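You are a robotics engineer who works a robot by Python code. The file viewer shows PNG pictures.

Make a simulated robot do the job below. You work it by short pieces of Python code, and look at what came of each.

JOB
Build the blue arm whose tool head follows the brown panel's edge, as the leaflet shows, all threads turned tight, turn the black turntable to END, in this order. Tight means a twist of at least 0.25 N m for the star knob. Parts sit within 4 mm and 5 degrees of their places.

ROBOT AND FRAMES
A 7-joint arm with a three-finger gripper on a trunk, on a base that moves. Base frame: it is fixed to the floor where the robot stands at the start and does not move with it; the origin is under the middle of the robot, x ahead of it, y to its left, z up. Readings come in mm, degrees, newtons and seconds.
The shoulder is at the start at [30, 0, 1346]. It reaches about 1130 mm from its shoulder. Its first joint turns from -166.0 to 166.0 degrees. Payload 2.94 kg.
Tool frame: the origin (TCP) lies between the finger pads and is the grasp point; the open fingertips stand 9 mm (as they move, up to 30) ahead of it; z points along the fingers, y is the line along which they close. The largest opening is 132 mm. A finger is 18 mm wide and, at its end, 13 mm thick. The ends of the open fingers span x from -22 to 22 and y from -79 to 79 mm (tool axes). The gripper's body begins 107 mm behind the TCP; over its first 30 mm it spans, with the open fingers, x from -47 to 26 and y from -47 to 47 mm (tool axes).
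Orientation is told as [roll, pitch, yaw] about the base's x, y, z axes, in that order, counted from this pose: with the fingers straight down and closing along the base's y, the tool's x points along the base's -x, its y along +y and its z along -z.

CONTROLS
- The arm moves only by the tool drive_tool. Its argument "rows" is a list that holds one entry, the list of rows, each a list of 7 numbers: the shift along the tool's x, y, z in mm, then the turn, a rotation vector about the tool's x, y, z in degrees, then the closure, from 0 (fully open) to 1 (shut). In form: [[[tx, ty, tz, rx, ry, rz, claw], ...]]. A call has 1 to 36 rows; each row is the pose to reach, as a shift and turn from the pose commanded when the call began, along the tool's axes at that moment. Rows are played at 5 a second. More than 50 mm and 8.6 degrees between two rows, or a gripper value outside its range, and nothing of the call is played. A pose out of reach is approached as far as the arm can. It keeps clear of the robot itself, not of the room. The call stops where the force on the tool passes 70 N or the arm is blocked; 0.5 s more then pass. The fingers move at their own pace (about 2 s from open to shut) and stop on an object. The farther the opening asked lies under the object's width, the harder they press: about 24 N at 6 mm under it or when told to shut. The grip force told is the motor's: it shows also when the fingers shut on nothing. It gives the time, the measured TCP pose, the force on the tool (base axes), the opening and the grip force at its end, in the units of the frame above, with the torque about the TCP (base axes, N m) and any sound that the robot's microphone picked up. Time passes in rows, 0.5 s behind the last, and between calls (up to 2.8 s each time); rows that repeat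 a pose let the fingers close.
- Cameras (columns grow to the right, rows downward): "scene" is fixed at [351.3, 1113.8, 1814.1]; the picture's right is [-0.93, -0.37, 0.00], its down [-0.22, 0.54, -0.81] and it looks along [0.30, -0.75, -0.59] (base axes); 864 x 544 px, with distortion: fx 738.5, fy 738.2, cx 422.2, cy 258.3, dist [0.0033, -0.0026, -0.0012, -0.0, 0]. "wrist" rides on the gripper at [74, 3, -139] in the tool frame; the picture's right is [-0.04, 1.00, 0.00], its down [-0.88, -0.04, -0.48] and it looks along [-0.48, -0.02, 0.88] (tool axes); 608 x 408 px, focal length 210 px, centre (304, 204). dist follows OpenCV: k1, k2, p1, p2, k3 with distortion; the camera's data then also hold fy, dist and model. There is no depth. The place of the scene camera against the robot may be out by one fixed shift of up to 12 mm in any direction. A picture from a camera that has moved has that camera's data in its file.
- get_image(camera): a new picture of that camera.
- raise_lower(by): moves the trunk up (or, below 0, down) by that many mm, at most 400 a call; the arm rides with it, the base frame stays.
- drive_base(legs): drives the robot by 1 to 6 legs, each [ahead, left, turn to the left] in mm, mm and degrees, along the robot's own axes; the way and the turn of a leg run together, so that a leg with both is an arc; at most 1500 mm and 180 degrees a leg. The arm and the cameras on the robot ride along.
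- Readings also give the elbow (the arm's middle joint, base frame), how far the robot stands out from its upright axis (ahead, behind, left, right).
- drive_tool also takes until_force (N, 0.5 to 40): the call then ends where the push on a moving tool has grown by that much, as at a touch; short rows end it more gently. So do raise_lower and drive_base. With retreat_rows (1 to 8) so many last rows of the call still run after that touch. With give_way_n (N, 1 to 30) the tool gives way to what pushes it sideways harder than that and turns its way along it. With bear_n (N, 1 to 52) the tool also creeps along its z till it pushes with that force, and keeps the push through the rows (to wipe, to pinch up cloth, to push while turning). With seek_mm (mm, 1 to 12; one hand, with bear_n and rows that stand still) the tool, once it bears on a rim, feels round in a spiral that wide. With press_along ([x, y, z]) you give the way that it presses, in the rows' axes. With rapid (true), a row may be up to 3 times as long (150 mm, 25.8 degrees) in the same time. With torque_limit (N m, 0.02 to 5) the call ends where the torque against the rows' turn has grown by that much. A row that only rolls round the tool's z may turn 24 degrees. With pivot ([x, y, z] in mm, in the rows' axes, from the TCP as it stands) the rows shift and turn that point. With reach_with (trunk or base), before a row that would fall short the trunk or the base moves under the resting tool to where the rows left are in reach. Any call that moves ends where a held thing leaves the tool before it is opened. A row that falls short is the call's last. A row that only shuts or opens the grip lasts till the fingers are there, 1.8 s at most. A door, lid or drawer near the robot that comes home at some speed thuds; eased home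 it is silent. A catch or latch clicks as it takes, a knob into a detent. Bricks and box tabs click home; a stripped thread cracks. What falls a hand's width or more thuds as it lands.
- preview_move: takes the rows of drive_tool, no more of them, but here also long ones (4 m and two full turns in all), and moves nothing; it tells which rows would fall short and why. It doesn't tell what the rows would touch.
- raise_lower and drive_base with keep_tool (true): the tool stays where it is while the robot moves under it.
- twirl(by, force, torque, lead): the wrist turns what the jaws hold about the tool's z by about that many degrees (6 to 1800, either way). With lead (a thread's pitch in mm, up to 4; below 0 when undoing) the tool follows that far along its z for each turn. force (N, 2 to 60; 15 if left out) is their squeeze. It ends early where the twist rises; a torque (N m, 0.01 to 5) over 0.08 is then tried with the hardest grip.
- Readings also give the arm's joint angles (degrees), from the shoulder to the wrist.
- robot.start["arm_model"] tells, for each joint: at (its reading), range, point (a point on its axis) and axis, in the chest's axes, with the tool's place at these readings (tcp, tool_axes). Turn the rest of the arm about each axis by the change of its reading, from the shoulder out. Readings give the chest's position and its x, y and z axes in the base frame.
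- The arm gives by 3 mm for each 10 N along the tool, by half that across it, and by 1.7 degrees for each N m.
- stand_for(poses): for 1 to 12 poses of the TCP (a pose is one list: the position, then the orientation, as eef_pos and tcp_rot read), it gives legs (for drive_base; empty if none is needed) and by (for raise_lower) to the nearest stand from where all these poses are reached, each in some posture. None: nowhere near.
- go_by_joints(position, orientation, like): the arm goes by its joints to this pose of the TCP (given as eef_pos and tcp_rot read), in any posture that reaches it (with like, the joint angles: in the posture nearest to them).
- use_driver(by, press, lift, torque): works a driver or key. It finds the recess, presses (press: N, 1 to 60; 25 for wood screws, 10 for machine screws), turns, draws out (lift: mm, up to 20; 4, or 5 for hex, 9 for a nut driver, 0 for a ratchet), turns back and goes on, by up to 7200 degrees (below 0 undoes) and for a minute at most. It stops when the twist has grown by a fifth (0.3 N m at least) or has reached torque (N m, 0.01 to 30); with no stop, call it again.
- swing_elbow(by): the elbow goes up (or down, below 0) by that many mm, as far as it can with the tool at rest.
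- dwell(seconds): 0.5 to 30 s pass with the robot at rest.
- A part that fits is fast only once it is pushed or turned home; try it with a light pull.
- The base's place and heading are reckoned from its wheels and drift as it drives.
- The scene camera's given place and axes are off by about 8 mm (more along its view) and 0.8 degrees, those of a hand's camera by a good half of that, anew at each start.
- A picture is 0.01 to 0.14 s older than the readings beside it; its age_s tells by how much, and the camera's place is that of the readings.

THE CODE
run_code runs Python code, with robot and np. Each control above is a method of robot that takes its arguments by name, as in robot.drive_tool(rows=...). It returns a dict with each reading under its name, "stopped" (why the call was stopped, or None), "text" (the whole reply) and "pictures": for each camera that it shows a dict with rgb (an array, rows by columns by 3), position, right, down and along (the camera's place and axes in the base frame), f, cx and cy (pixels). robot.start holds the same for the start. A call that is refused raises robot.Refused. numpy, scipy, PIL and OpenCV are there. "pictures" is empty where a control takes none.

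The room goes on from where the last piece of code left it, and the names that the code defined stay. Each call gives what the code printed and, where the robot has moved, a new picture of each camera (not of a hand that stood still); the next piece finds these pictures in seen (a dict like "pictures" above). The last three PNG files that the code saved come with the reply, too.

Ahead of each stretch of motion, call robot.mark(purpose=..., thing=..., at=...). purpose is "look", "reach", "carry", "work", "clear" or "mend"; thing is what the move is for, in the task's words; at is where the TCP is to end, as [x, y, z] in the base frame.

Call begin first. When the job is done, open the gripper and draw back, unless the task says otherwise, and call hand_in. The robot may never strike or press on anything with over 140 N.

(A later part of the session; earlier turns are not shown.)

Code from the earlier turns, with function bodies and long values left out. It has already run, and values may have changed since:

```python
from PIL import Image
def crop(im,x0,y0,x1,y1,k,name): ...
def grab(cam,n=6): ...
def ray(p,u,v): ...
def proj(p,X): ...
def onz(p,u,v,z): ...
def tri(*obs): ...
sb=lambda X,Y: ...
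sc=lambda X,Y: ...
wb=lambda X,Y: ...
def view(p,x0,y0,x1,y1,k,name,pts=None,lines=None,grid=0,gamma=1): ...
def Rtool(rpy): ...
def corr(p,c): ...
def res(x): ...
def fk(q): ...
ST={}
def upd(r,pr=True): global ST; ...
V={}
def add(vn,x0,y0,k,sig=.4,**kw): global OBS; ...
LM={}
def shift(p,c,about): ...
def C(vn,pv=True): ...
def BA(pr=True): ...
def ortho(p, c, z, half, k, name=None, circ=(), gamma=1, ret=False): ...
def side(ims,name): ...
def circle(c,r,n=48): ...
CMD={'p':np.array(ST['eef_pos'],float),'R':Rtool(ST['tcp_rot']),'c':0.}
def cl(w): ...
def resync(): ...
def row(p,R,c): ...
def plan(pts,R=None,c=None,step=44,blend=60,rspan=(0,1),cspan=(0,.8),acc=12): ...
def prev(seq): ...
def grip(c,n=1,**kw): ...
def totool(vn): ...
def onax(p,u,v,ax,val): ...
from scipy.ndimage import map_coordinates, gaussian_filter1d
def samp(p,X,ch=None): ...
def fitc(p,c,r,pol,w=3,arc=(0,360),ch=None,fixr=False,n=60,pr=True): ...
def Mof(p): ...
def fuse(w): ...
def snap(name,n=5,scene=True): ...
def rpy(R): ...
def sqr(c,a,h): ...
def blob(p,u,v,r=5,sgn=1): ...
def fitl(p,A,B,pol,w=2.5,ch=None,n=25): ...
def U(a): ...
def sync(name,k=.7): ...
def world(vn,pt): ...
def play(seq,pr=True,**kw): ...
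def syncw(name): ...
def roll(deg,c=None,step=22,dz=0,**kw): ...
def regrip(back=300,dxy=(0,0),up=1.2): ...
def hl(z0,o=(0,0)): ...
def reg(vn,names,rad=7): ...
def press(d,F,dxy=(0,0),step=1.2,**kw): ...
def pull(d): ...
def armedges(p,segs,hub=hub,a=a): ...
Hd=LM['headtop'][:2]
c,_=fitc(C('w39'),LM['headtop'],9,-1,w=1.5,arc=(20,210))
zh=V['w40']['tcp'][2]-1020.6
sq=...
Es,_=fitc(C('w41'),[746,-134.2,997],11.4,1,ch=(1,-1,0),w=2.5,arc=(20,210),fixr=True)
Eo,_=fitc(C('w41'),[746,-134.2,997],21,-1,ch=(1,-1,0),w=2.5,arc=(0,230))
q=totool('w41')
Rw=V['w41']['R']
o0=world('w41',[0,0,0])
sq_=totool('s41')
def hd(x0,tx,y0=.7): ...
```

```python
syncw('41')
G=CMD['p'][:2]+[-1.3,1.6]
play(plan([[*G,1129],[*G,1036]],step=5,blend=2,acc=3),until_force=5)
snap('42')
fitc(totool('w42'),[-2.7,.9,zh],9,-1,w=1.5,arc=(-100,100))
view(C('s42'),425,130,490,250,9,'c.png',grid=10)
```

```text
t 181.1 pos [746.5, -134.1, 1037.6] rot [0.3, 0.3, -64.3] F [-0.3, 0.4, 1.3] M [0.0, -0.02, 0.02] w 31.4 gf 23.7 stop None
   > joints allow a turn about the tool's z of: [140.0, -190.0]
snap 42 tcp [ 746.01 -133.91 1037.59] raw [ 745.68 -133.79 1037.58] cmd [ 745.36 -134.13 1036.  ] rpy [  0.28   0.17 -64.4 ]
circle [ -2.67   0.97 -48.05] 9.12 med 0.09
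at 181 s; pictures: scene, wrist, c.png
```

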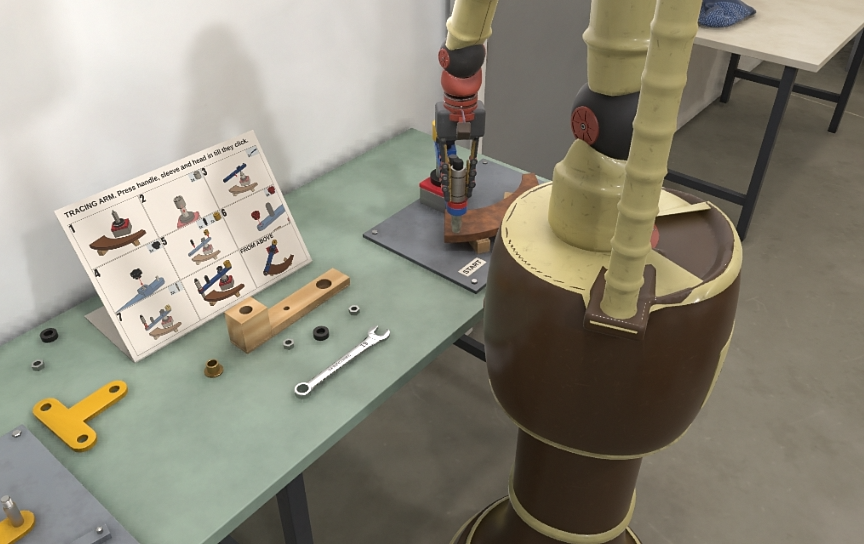

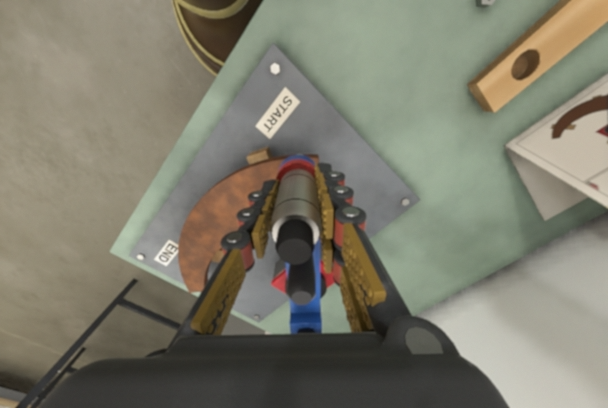

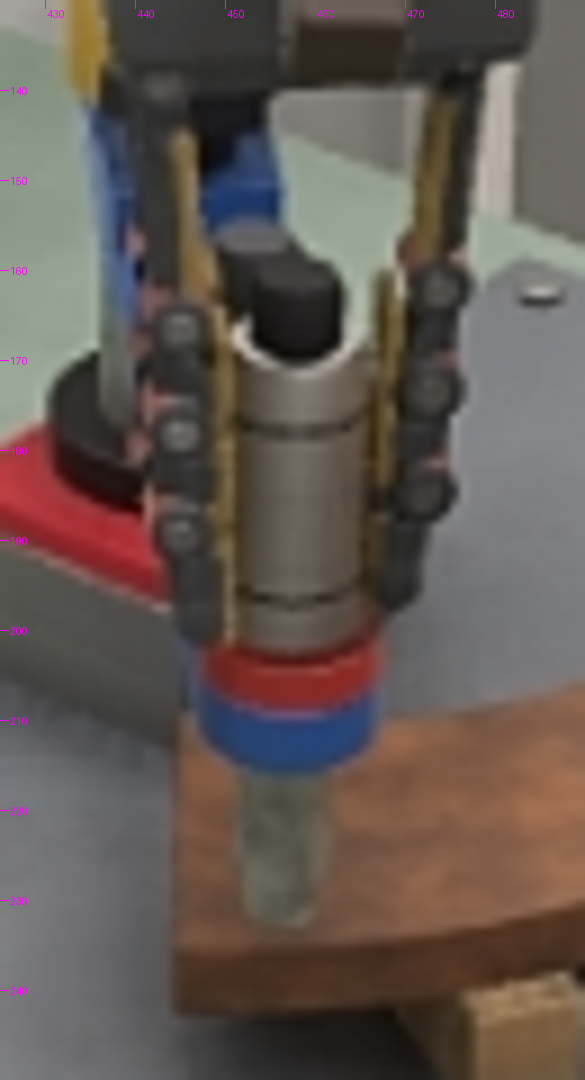

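```python
robot.mark(purpose='work',thing='tool head',at=[746,-134,1034])
r=press(9,25)
snap('43')
fitc(totool('w43'),[-2.7,.9,zh],9,-1,w=1.5,arc=(-100,100))
view(C('s43'),425,130,490,250,9,'c.png',grid=10)
if 'snap' in r['text'] or 'click' in r['text']:
    pull((r['ft_force'][2]+7)/2.15)
    snap('44')
    view(C('s44'),425,130,490,250,9,'b.png',grid=10)
```

```text
t 182.9 pos [746.8, -134.1, 1035.6] rot [0.2, 0.2, -64.4] F [-3.2, 1.5, 19.5] M [0.01, 0.06, -0.03] w 31.4 gf 23.7 stop None
   > joints allow a turn about the tool's z of: [140.0, -190.0]
   > heard: snap
snap 43 tcp [ 745.34 -133.31 1036.34] raw [ 744.36 -132.78 1036.83] cmd [ 745.36 -134.13 1027.  ] rpy [  0.23   0.11 -64.54]
circle [ -2.07   0.89 -48.05] 9.04 med 0.09
t 184.0 pos [746.8, -134.4, 1035.9] rot [0.2, 0.4, -64.3] F [2.3, 1.3, -13.1] M [0.06, -0.04, -0.03] w 31.4 gf 24.2 stop None
   > mean force: [0.75, 1.03, -11.91]
   > joints allow a turn about the tool's z of: [140.0, -190.0]
snap 44 tcp [ 745.44 -133.21 1036.25] raw [ 744.54 -132.42 1036.48] cmd [ 745.36 -134.13 1039.33] rpy [  0.23   0.35 -64.42]
at 184 s; pictures: scene, wrist, c.png, b.png
```

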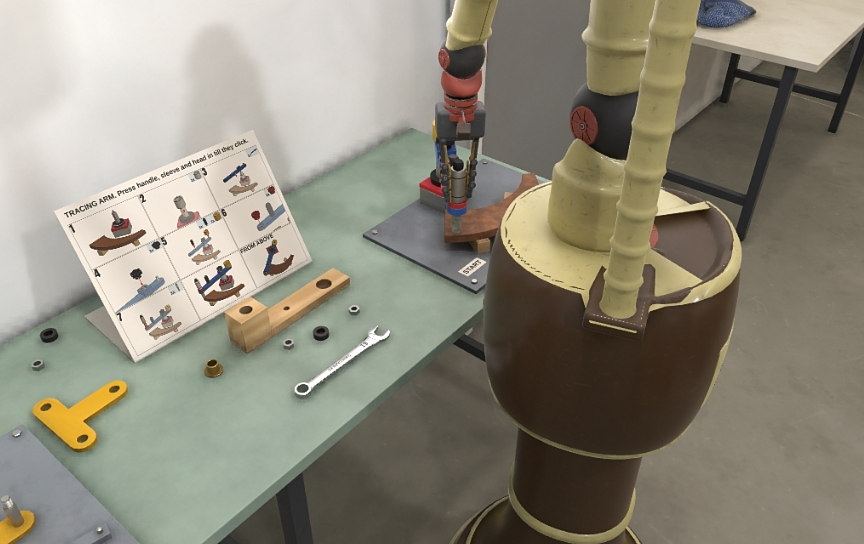

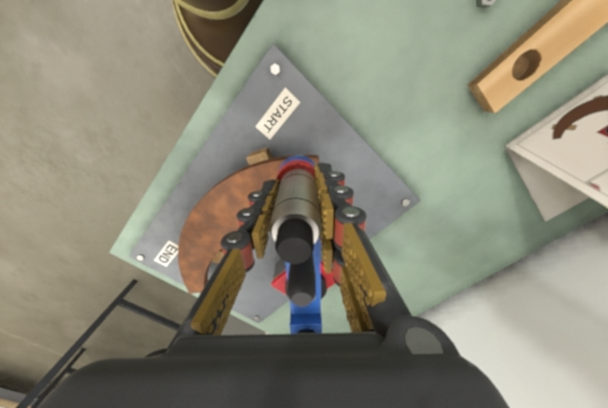

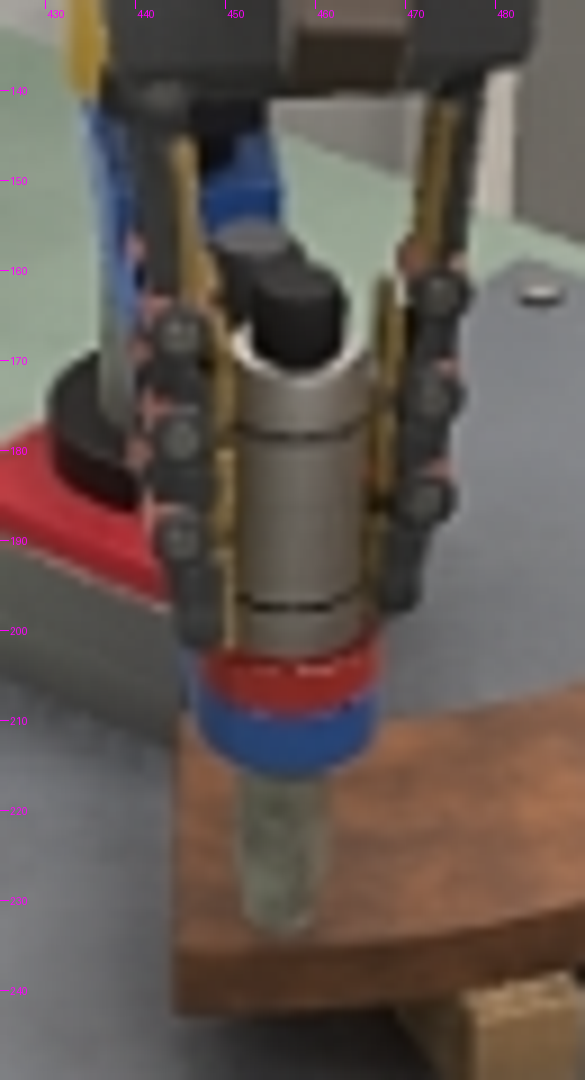

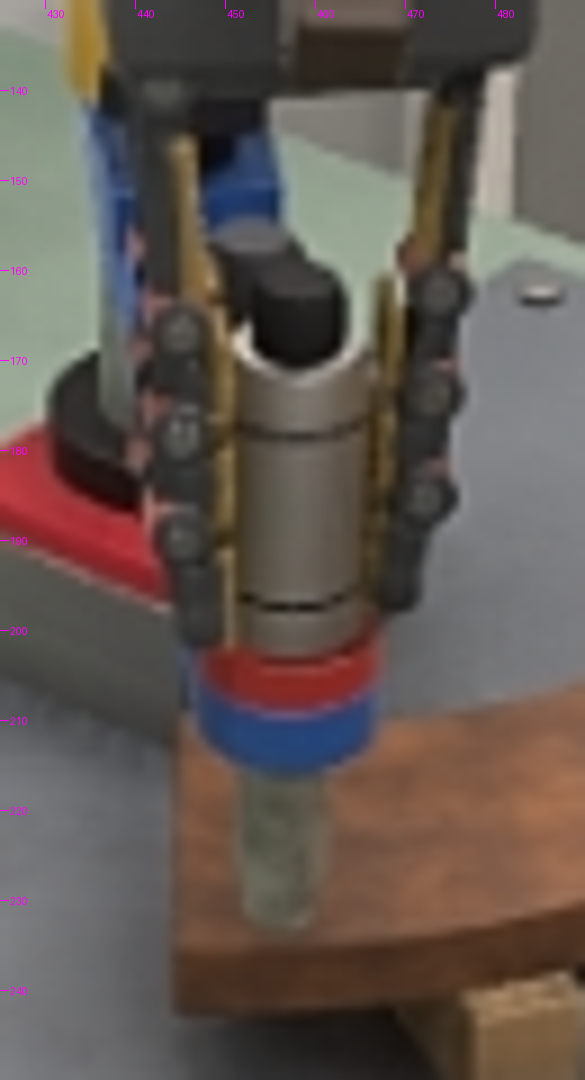

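```python
PC=np.array([841.0,-332.3])
for nm,pts in [('START',[(1069,378),(1227,435),(1193,509),(1039,454)]),('END',[(143,38),(345,111),(335,205),(140,138)])]:
    X=np.array([onz(C('w1'),160+a/5,b/5,856) for a,b in pts]); d=X[:,:2]-PC; m=d.mean(0)
    print(nm,np.degrees(np.arctan2(d[:,1],d[:,0]))%360,np.degrees(np.arctan2(m[1],m[0]))%360,np.linalg.norm(m))
robot.mark(purpose='clear',thing='tool head',at=[760,-165,1040])
grip(cl(54))
snap('45'); sync('45',1)
G=np.array([782.8,-210.9])
robot.mark(purpose='reach',thing='black handle',at=[*G,1043])
sq=plan([[*G,1043]],R=-64.5,acc=8)
play(sq)
snap('46')
c,_=fitc(totool('w46'),[0,0,-8],9,-1,w=1.5,arc=(-100,100))
view(totool('w46'),255,150,335,230,10,'a.png',gamma=.6,lines=hl(-8))
```

```text
START [129.26 118.39 114.69 125.94] 121.70665442314512 270.9607807878043
END [203.39 192.37 195.82 207.16] 200.04958175517223 270.62632933703554
t 185.6 pos [746.0, -133.6, 1036.6] rot [0.2, 0.4, -64.3] F [-0.8, 0.6, -0.1] M [0.01, -0.01, 0.0] w 53.4 gf 0.1 stop None
   > mean force: [0.1, 0.07, -0.17]
   > joints allow a turn about the tool's z of: [140.0, -190.0]
   > heard: pop
snap 45 tcp [ 744.73 -132.69 1036.77] raw [ 743.88 -132.09 1036.88] cmd [ 745.36 -134.13 1039.33] rpy [  0.19   0.35 -64.42]
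t 187.5 pos [784.0, -212.4, 1044.8] rot [0.1, 0.0, -64.3] F [0.2, -0.3, 0.3] M [-0.01, -0.02, 0.0] w 53.4 gf 0.1 stop None
   > joints allow a turn about the tool's z of: [150.0, -190.0]
snap 46 tcp [ 782.89 -211.54 1045.34] raw [ 782.15 -210.97 1045.7 ] cmd [ 782.8 -210.9 1043. ] rpy [  0.06   0.04 -64.41]
circle [ 2.91  0.13 -8.  ] 8.95 med 0.03
at 187 s; pictures: scene, wrist, a.png
```

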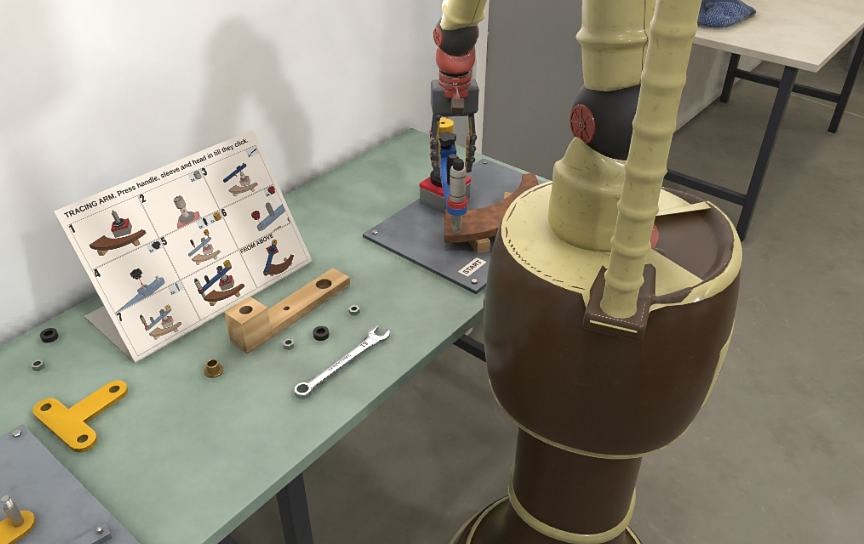

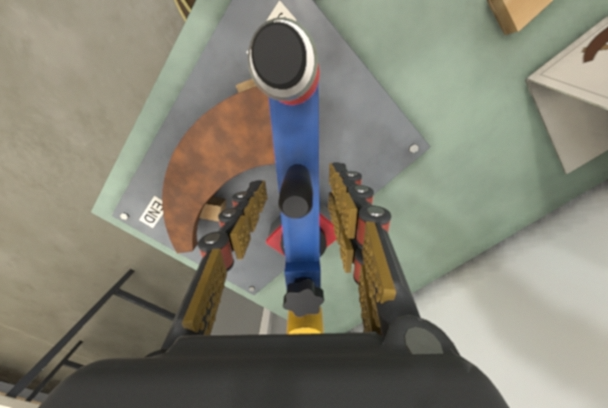

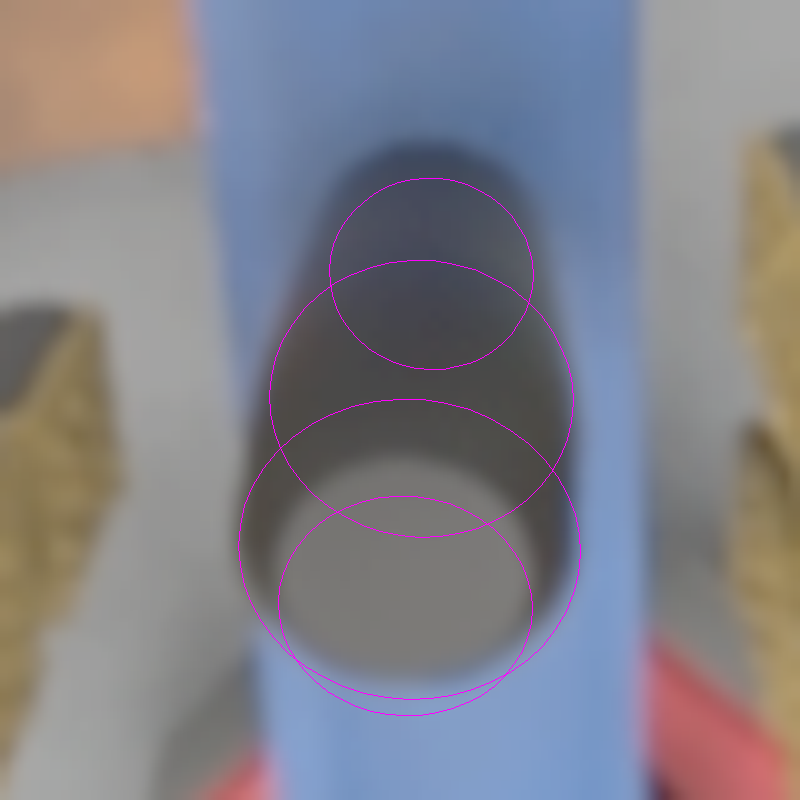

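```python
def cr(v,x0,y0,x1,y1,k): return Image.fromarray(V[v]['rgb'][y0:y1,x0:x1]).resize(((x1-x0)*k,(y1-y0)*k),Image.BICUBIC)
vs=['s35','s39','s42','s43','s44','s45','s46']
side([cr(v,444,155,470,240,9) for v in vs],'a.png')
def edge(v,y0,y1,ch,pol,x0=454,x1=461,order=1):
    g=(V[v]['rgb'][:,x0:x1].astype(float)@np.array(ch,float)).mean(1); ys=np.arange(y0,y1,.02); gi=map_coordinates(g,[ys],order=3)
    d=gaussian_filter1d(gi,25,order=order,mode='nearest')*pol; return round(ys[d.argmax()]+.5,2)
for v in vs:
    print(v,'ring1',edge(v,174,183,(1,1,1),-1,order=0),'ring2',edge(v,193,200,(1,1,1),-1,order=0),'red/blue',edge(v,205,213,(-1,0,1),1),'arm bottom',edge(v,212,219,(-1,0,1),-1),'tip',edge(v,229,237,(1,-1,0),1,454,459))
```

```text
s35 ring1 174.5 ring2 197.7 red/blue 208.62 arm bottom 215.74 tip 230.0
s39 ring1 174.5 ring2 200.48 red/blue 209.02 arm bottom 215.74 tip 229.72
s42 ring1 178.06 ring2 196.8 red/blue 209.06 arm bottom 215.82 tip 233.0
s43 ring1 178.72 ring2 197.56 red/blue 209.32 arm bottom 215.8 tip 233.52
s44 ring1 178.62 ring2 197.5 red/blue 209.02 arm bottom 215.72 tip 233.12
s45 ring1 178.24 ring2 197.26 red/blue 209.06 arm bottom 215.8 tip 232.9
s46 ring1 178.24 ring2 197.24 red/blue 209.06 arm bottom 215.8 tip 232.86
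at 187 s; pictures: a.png
```

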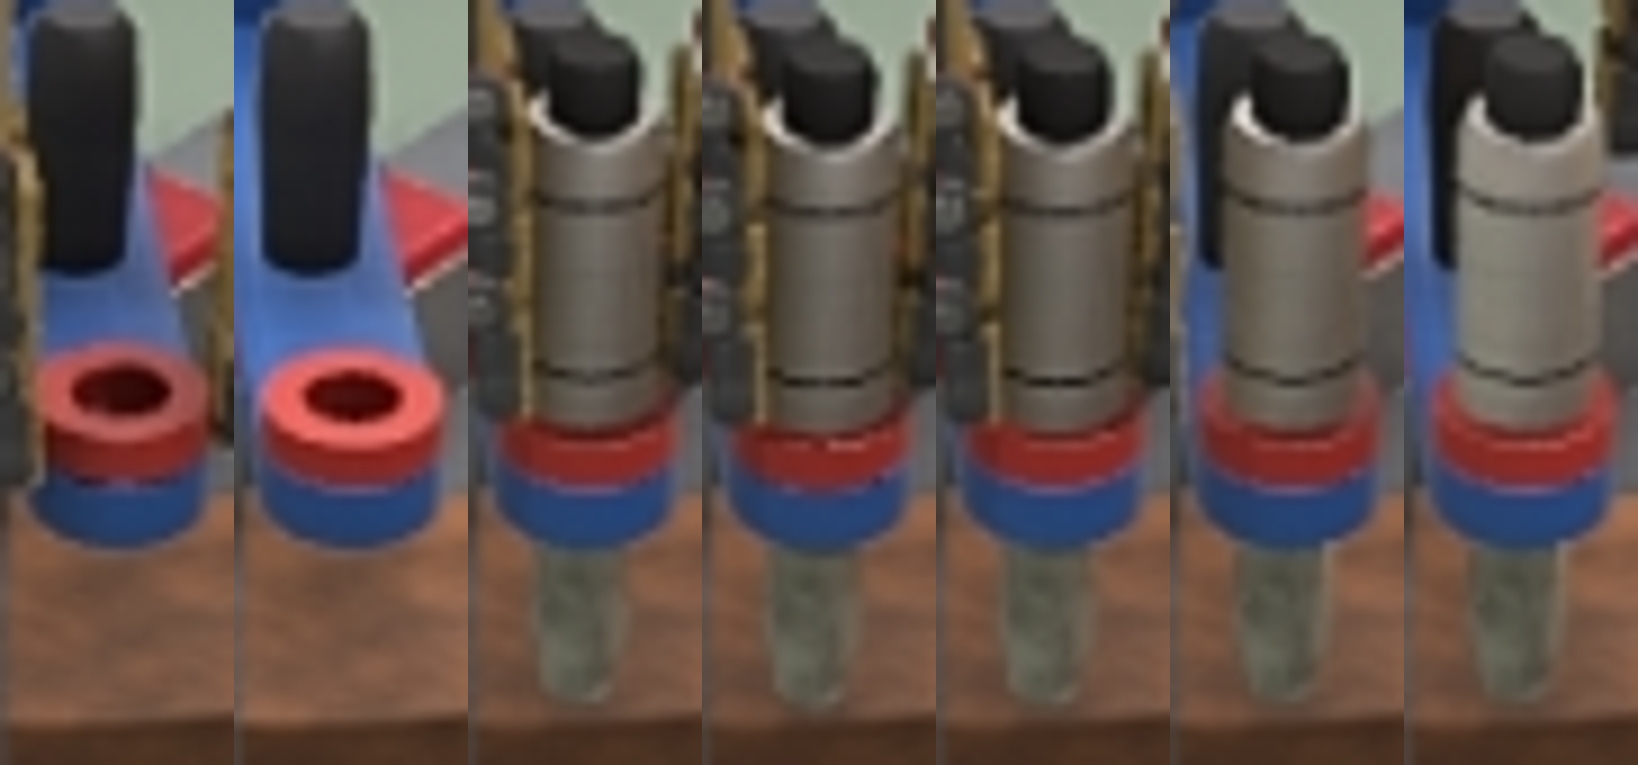

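```python
sync('46',1)
G=np.array([745.9,-134.0])
robot.mark(purpose='mend',thing='tool head',at=[*G,1036])
sq=plan([[*G,1037.5]],R=-64.5,c=cl(46),cspan=(.5,1),acc=8)
play(sq)
snap('47')
print(fitc(totool('w47'),[0,0,-51],9,-1,w=2.5,arc=(-100,100))); print(fitc(totool('w42'),[0,0,-51],9,-1,w=2.5,arc=(-100,100)))
```

```text
t 189.0 pos [746.4, -134.1, 1037.6] rot [0.1, -0.3, -64.5] F [-0.5, 0.3, -0.2] M [-0.01, -0.02, -0.03] w 46.2 gf 0.1 stop None
   > joints allow a turn about the tool's z of: [140.0, -200.0]
snap 47 tcp [ 745.5  -133.98 1037.16] raw [ 744.89 -133.89 1036.86] cmd [ 745.9 -134.  1037.5] rpy [  0.    -0.33 -64.49]
circle [  1.    -0.01 -51.  ] 8.77 med 0.02
(array([  1.  ,  -0.01, -51.  ]), np.float64(8.771185877453984))
circle [ -0.09   1.24 -51.  ] 8.81 med 0.09
(array([ -0.09,   1.24, -51.  ]), np.float64(8.81424578222294))
at 189 s; pictures: scene, wrist
```

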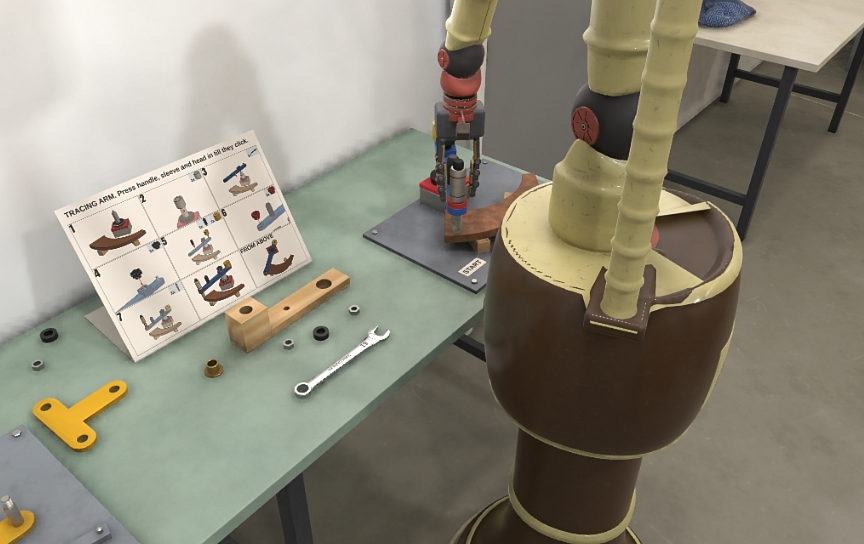

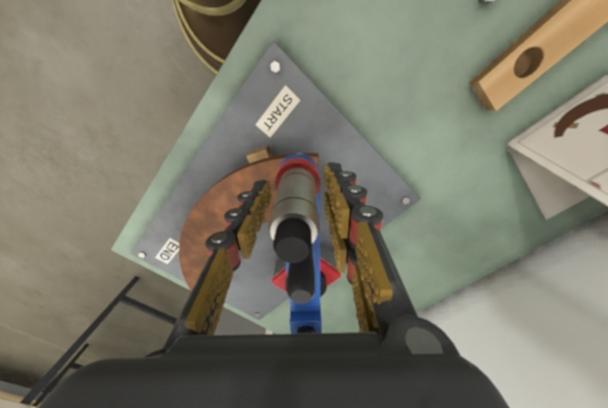

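```python
robot.mark(purpose='mend',thing='tool head',at=[*G,1047])
play([(CMD['p']+[-.6,.3,0],CMD['R'],cl(18))]*4)
press(-10,7,step=1.5)
snap('48')
v='s48'; print(v,'ring2',edge(v,190,200,(1,1,1),-1,order=0),'red/blue',edge(v,203,213,(-1,0,1),1),'arm bottom',edge(v,212,219,(-1,0,1),-1))
side([cr(v,444,155,470,240,9) for v in ['s47','s48']],'a.png')
```

```text
t 190.6 pos [747.3, -132.9, 1038.5] rot [0.0, -0.2, -64.5] F [-0.9, 0.0, -0.2] M [0.0, -0.04, -0.01] w 31.0 gf 24.3 stop None
   > mean force: [-0.93, -0.09, -0.19]
   > joints allow a turn about the tool's z of: [140.0, -200.0]
t 192.3 pos [745.5, -135.0, 1046.0] rot [-0.2, 0.0, -64.4] F [-0.5, 1.8, -3.8] M [0.06, 0.02, 0.04] w 31.0 gf 24.4 stop None
   > joints allow a turn about the tool's z of: [140.0, -200.0]
snap 48 tcp [ 745.02 -134.49 1046.61] raw [ 744.7  -134.15 1047.01] cmd [ 745.3 -133.7 1047.5] rpy [ -0.12  -0.05 -64.5 ]
s48 ring2 200.48 red/blue 209.04 arm bottom 215.74
at 192 s; pictures: scene, wrist, a.png
```

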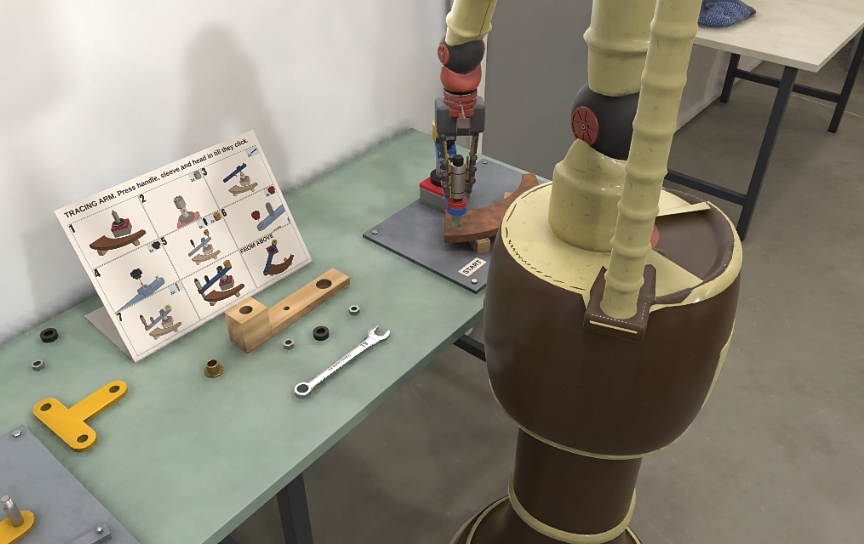

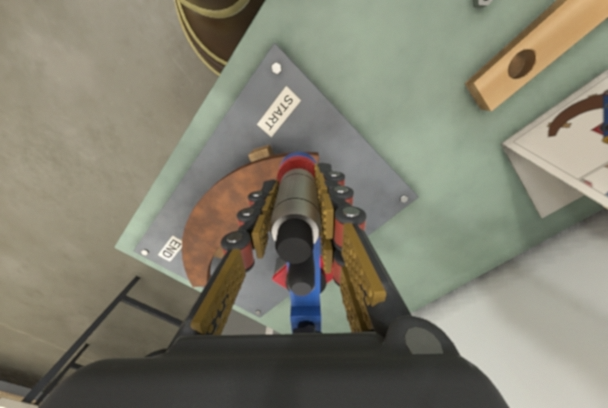

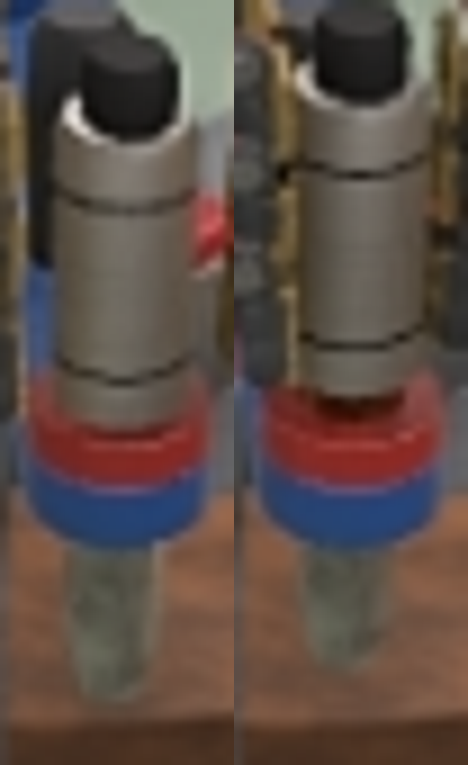

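```python
robot.mark(purpose='mend',thing='tool head',at=[*G,1036])
r=press(19,27,(0,.2),step=1.5)
snap('49')
def rep(v): print(v,'ring1',edge(v,174,183,(1,1,1),-1,order=0),'ring2',edge(v,193,199,(1,1,1),-1,order=0),'red/blue',edge(v,205,213,(-1,0,1),1),'arm bottom',edge(v,212,219,(-1,0,1),-1))
rep('s49')
```

```text
t 195.1 pos [745.8, -133.5, 1035.6] rot [-0.2, -0.3, -64.6] F [-3.4, 2.3, 19.7] M [0.06, 0.07, 0.0] w 31.0 gf 24.3 stop None
   > joints allow a turn about the tool's z of: [140.0, -200.0]
   > heard: snap
snap 49 tcp [ 745.09 -133.32 1036.22] raw [ 744.62 -133.2  1036.63] cmd [ 745.3 -133.5 1028.5] rpy [ -0.22  -0.26 -64.6 ]
s49 ring1 178.7 ring2 197.56 red/blue 209.32 arm bottom 215.8
at 195 s; pictures: scene, wrist
```

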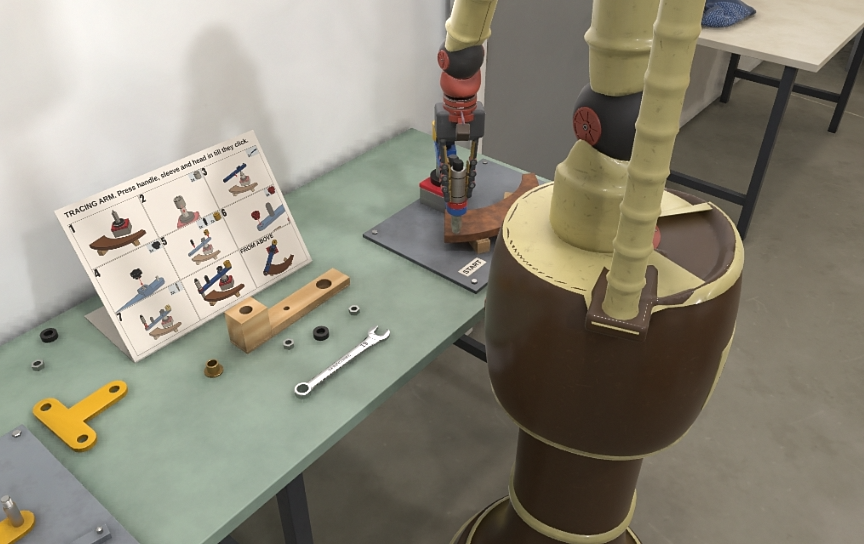

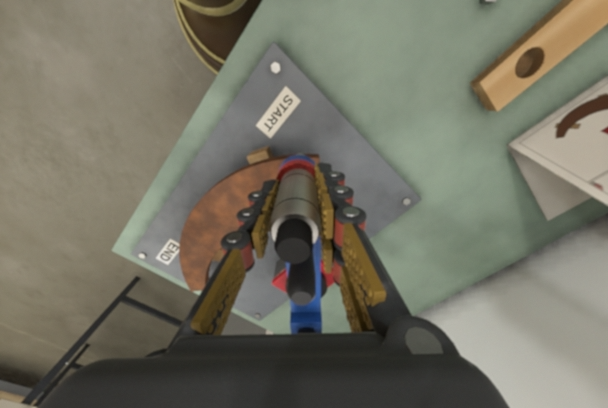

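```python
robot.mark(purpose='work',thing='tool head',at=[*G,1036])
r=pull(9.4)
snap('50'); rep('s50')
```

```text
t 196.2 pos [745.9, -133.5, 1035.8] rot [-0.2, -0.2, -64.6] F [-2.4, -1.6, -3.7] M [-0.03, 0.02, -0.06] w 31.0 gf 23.8 stop None
   > mean force: [-3.41, -0.69, -2.94]
   > joints allow a turn about the tool's z of: [140.0, -200.0]
snap 50 tcp [ 745.24 -133.35 1036.44] raw [ 744.81 -133.25 1036.86] cmd [ 745.3 -133.5 1037.9] rpy [ -0.24  -0.15 -64.61]
s50 ring1 178.64 ring2 197.52 red/blue 209.06 arm bottom 215.74
at 196 s; pictures: scene, wrist
```

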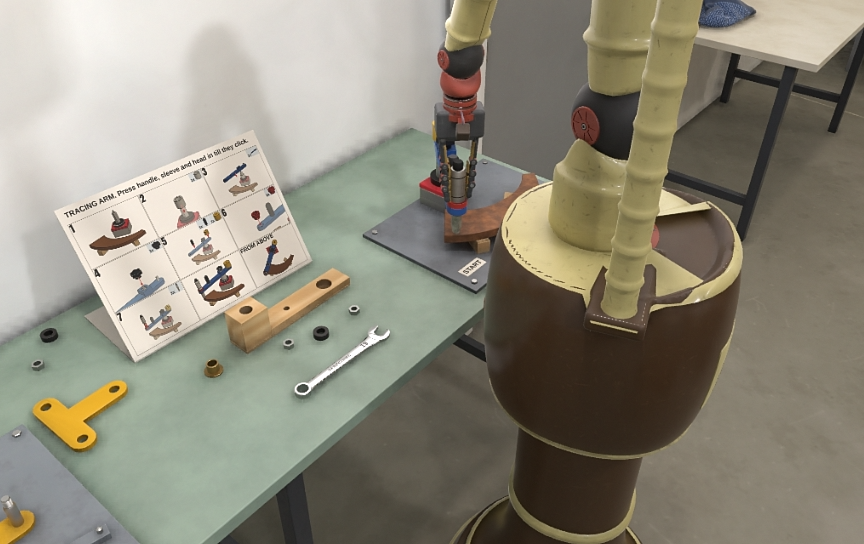

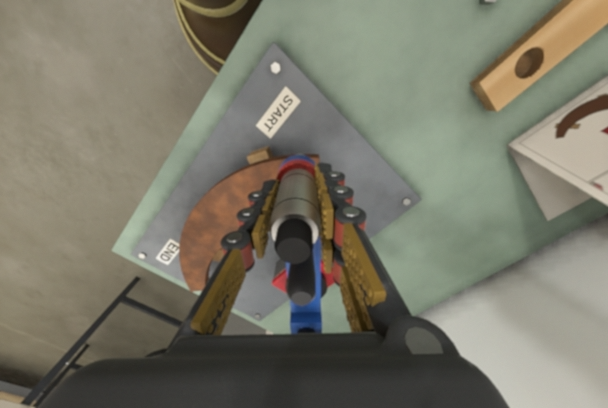

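```python
r=play([(CMD['p']+[-.3,0,.9],CMD['R'],CMD['c'])]*3)
snap('51'); rep('s51')
if 'pop' not in r['text']:
    robot.mark(purpose='clear',thing='tool head',at=[760,-165,1040])
    p=CMD['p']+[0,0,-3.2]
    r=play([(p,CMD['R'],CMD['c'])]*2+[(p,CMD['R'],cl(54))])
    snap('52'); rep('s52')
    side([cr(v,444,155,470,240,9) for v in ['s45','s52']],'a.png')
```

```text
t 196.9 pos [745.8, -133.6, 1035.9] rot [-0.1, -0.2, -64.6] F [0.7, 1.2, -6.8] M [0.01, 0.01, -0.05] w 31.0 gf 24.2 stop None
   > mean force: [0.08, 0.62, -6.78]
   > joints allow a turn about the tool's z of: [140.0, -200.0]
snap 51 tcp [ 745.47 -133.65 1036.12] raw [ 745.25 -133.69 1036.27] cmd [ 745.  -133.5 1038.8] rpy [ -0.11  -0.2  -64.6 ]
s51 ring1 178.64 ring2 197.52 red/blue 209.06 arm bottom 215.72
t 198.2 pos [745.7, -134.4, 1034.7] rot [-0.1, -0.1, -64.5] F [-0.6, -0.7, -0.4] M [0.0, 0.0, -0.01] w 53.5 gf 0.1 stop None
   > mean force: [-0.57, 0.83, 0.25]
   > joints allow a turn about the tool's z of: [140.0, -200.0]
snap 52 tcp [ 745.18 -133.93 1035.06] raw [ 744.83 -133.61 1035.3 ] cmd [ 745.  -133.5 1035.6] rpy [ -0.08  -0.13 -64.56]
s52 ring1 178.66 ring2 197.54 red/blue 209.04 arm bottom 215.72
at 198 s; pictures: scene, wrist, a.png
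```

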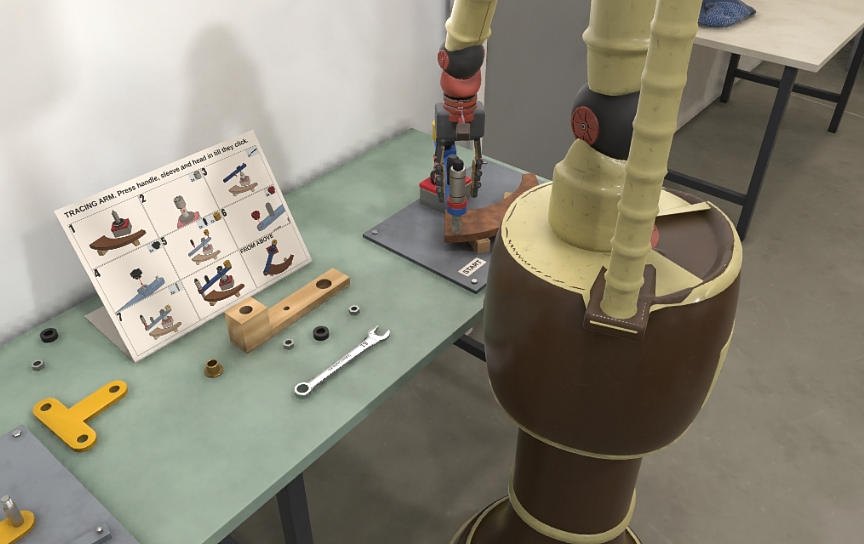

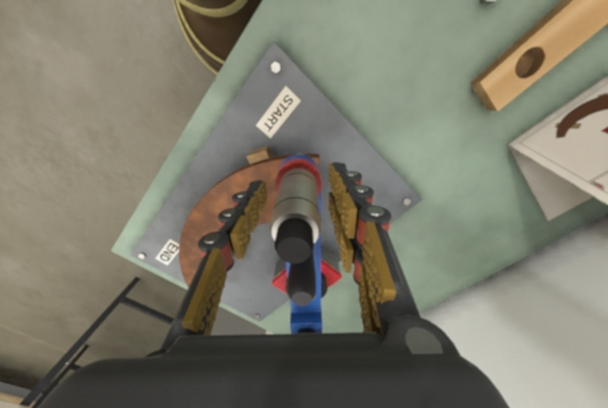

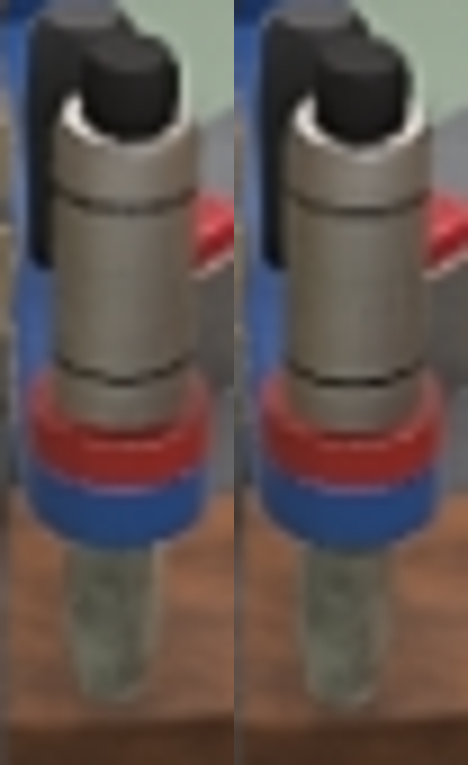

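```python
for v in ['s26','s27','s28','s30','s32','s35','s37','s39']:
    print(v,'handle bottom',edge(v,182,189,(0,0,1),1,450,455),'top',edge(v,151,157,(0,0,1),-1,451,455),'arm bottom',edge(v,212,219,(-1,0,1),-1))
side([cr(v,440,150,465,195,12) for v in ['s26','s27','s28','s39']],'a.png')
for v in ['w26','w27']:
    c,_=fitc(totool(v),[-1.4,.5,-6.5],9,-1,w=1.2,arc=(-100,100),pr=False); print(v,world(v,[0,.5,-8.5]))
# handle top from two wrist views
obs=[]
for v in ['w34','w37','w38','w46']:
    if v in('w37','w46'): reg(v,['bBL'],8)
    c,r_=fitc(C(v),[782.5,-210.5,1051],9,-1,w=2,arc=(25,205),fixr=True); u=proj(C(v),c)[0]; obs.append((C(v),*u))
print(tri(*obs))
```

```text
s26 handle bottom 185.06 top 154.24 arm bottom 215.76
s27 handle bottom 185.76 top 155.0 arm bottom 215.84
s28 handle bottom 185.7 top 155.78 arm bottom 215.74
s30 handle bottom 185.7 top 155.68 arm bottom 215.76
s32 handle bottom 185.7 top 155.74 arm bottom 215.7
s35 handle bottom 185.72 top 152.04 arm bottom 215.74
s37 handle bottom 185.76 top 155.74 arm bottom 215.76
s39 handle bottom 185.7 top 155.78 arm bottom 215.74
w26 [ 784.22 -211.26 1054.21]
w27 [ 782.89 -210.17 1052.03]
circle [ 782.5  -211.75 1051.  ] 9.0 med 0.06
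reg w37 [-0.12  0.16 -0.13  0.02  0.03  0.02] [-0.11 -0.71]
circle [ 782.87 -210.8  1051.  ] 9.0 med 0.13
circle [ 782.32 -210.16 1051.  ] 9.0 med 0.13
reg w46 [ 0.18  0.    0.1   0.   -0.03 -0.01] [0.41 0.26]
circle [ 782.28 -210.02 1051.  ] 9.0 med 0.06
(array([ 782.12, -209.75, 1051.84]), [0.7, 0.3, 0.5, 0.2])
at 198 s; pictures: a.png
```

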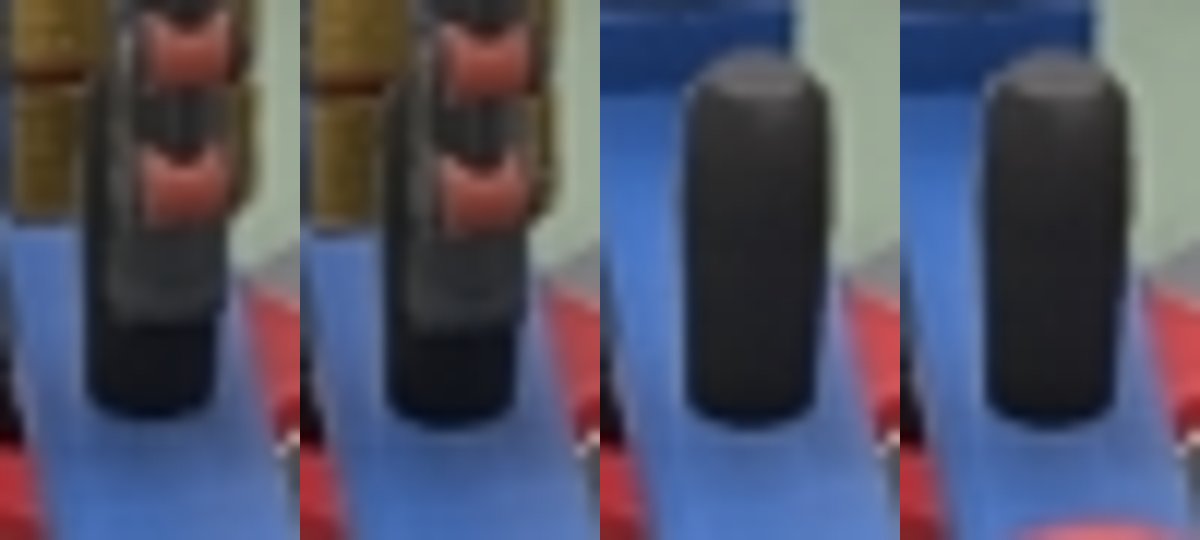

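```python
sync('52',1)
G=np.array([782.3,-210.1]); d=G-PC; Rr=np.linalg.norm(d); a0=np.degrees(np.arctan2(d[1],d[0])); print(Rr,a0)
robot.mark(purpose='reach',thing='black handle',at=[*G,1040])
sq=plan([[*G,1040]],R=a0-180,c=cl(42),cspan=(.5,1),acc=8)
play(sq+[(sq[-1][0],sq[-1][1],cl(29.5))]*2)
snap('53')
def arcpose(a): return (np.array([*(PC+Rr*U(a)),1040.]),Rtool([0,0,a-180]),CMD['c'])
if np.linalg.norm(ST['ft_force'])<6:
    robot.mark(purpose='work',thing='black turntable',at=[*(PC+Rr*U(206.3)),1040])
    w=np.r_[.8,1.6,2.4,3.2,np.full(17,4.),3.2,2.4,1.6,.8]; an=a0+np.cumsum(w)/w.sum()*(197-a0)
    play([arcpose(a) for a in an])
    snap('54')
    view(C('w54'),100,0,500,340,3,'a.png',pts=[LM[k] for k in('bBL','bBR','bST','bEND','p1','p2','p3','p4')])
```

```text
135.56743709313093 115.6577705622065
t 200.4 pos [784.1, -210.9, 1039.5] rot [-0.2, -0.3, -64.5] F [0.7, 0.6, 0.6] M [0.02, 0.01, -0.01] w 29.5 gf 0.1 stop None
   > mean force: [-0.25, -0.15, 0.45]
   > joints allow a turn about the tool's z of: [150.0, -190.0]
snap 53 tcp [ 783.15 -209.88 1040.16] raw [ 782.52 -209.2  1040.6 ] cmd [ 782.3 -210.1 1040. ] rpy [ -0.21  -0.3  -64.56]
t 205.7 pos [712.6, -371.7, 1041.4] rot [-0.4, 0.1, 16.9] F [-0.2, 1.4, 0.8] M [0.04, 0.05, 0.02] w 29.5 gf 0.8 stop None
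   > joints allow a turn about the tool's z of: [240.0, -90.0]
snap 54 tcp [ 711.75 -371.41 1041.81] raw [ 711.19 -371.22 1042.09] cmd [ 711.36 -371.94 1040.  ] rpy [-0.31  0.15 16.87]
at 206 s; pictures: scene, wrist, a.png
```

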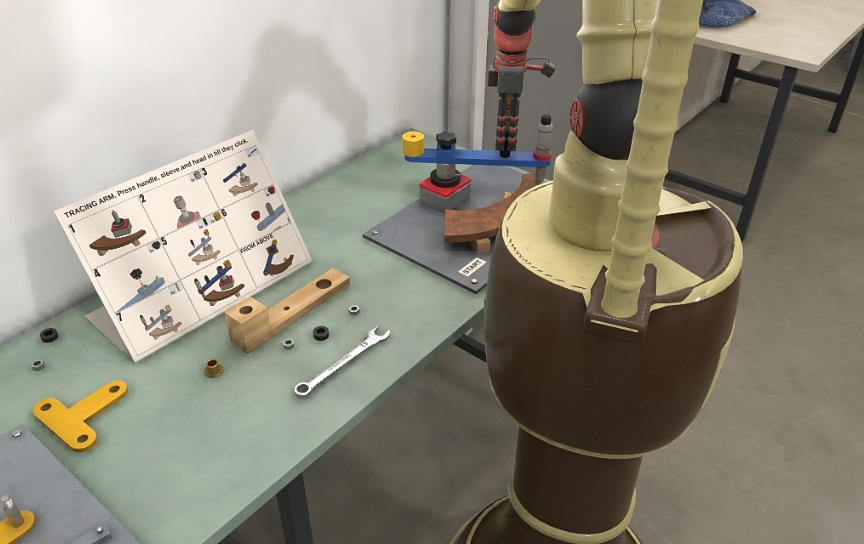

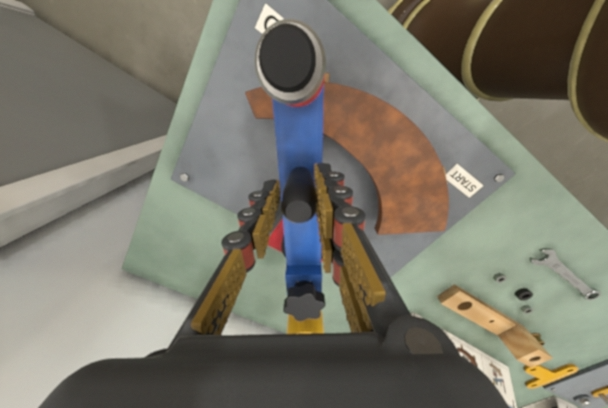

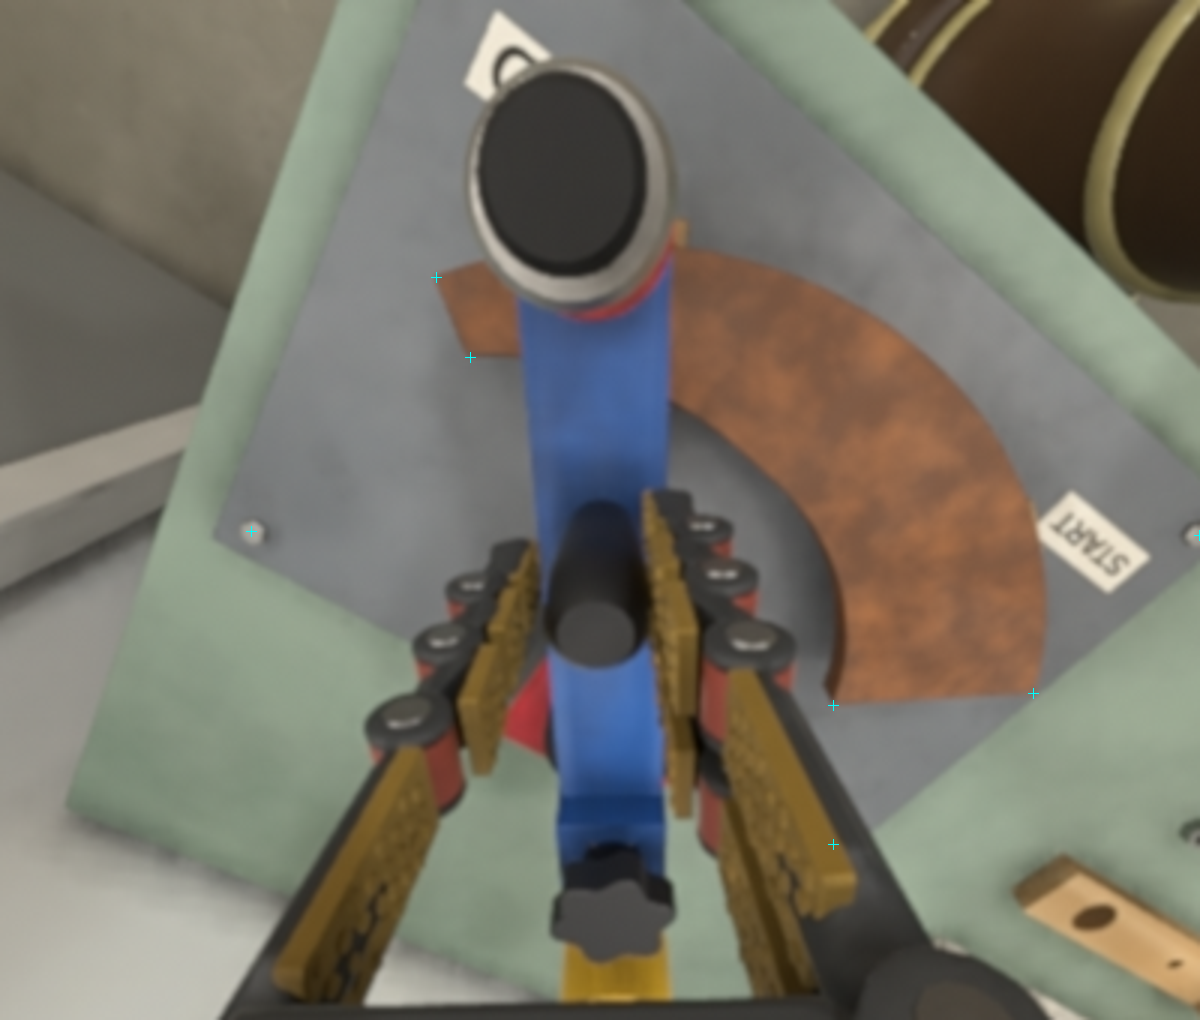

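```python
play([arcpose(a) for a in np.arange(198,210.6,1.0)],until_force=4)
snap('55')
reg('w55',['bBR','bST'],7)
c,_=fitc(C('w55'),world('w55',[0,1.5,-10.5]),9,-1,w=2,arc=(115,295),fixr=True); d=c[:2]-PC; print('angle',np.degrees(np.arctan2(d[1],d[0]))%360)
view(C('w55'),100,0,500,340,3,'a.png',pts=[LM[k] for k in('bBL','bBR','bST','bEND','p1','p2','p3','p4')])
```

```text
t 208.6 pos [720.9, -393.5, 1041.2] rot [0.0, 0.2, 27.6] F [0.0, 3.2, -0.6] M [0.05, -0.01, -0.05] w 29.9 gf 1.6 stop stopped in row 12: the force on the tool changed by as much as was asked; the commanded pose now lies on the row's line, as far along as the tool got
   > joints allow a turn about the tool's z of: [260.0, -80.0]
   > stopped in row 12: the force on the tool changed by as much as was asked; the commanded pose now lies on the row's line, as far along as the tool got
snap 55 tcp [ 720.98 -393.08 1041.17] raw [ 721.04 -392.8  1041.15] cmd [ 720.9 -393.5 1041.2] rpy [-0.04  0.2  27.58]
reg w55 [-0.56  0.11 -0.14  0.02  0.06  0.07] [ 0.39 -0.22  0.31 -0.83]
circle [ 718.44 -390.9  1051.53] 9.0 med 0.09
angle 205.5552790591413
at 209 s; pictures: scene, wrist, a.png
```

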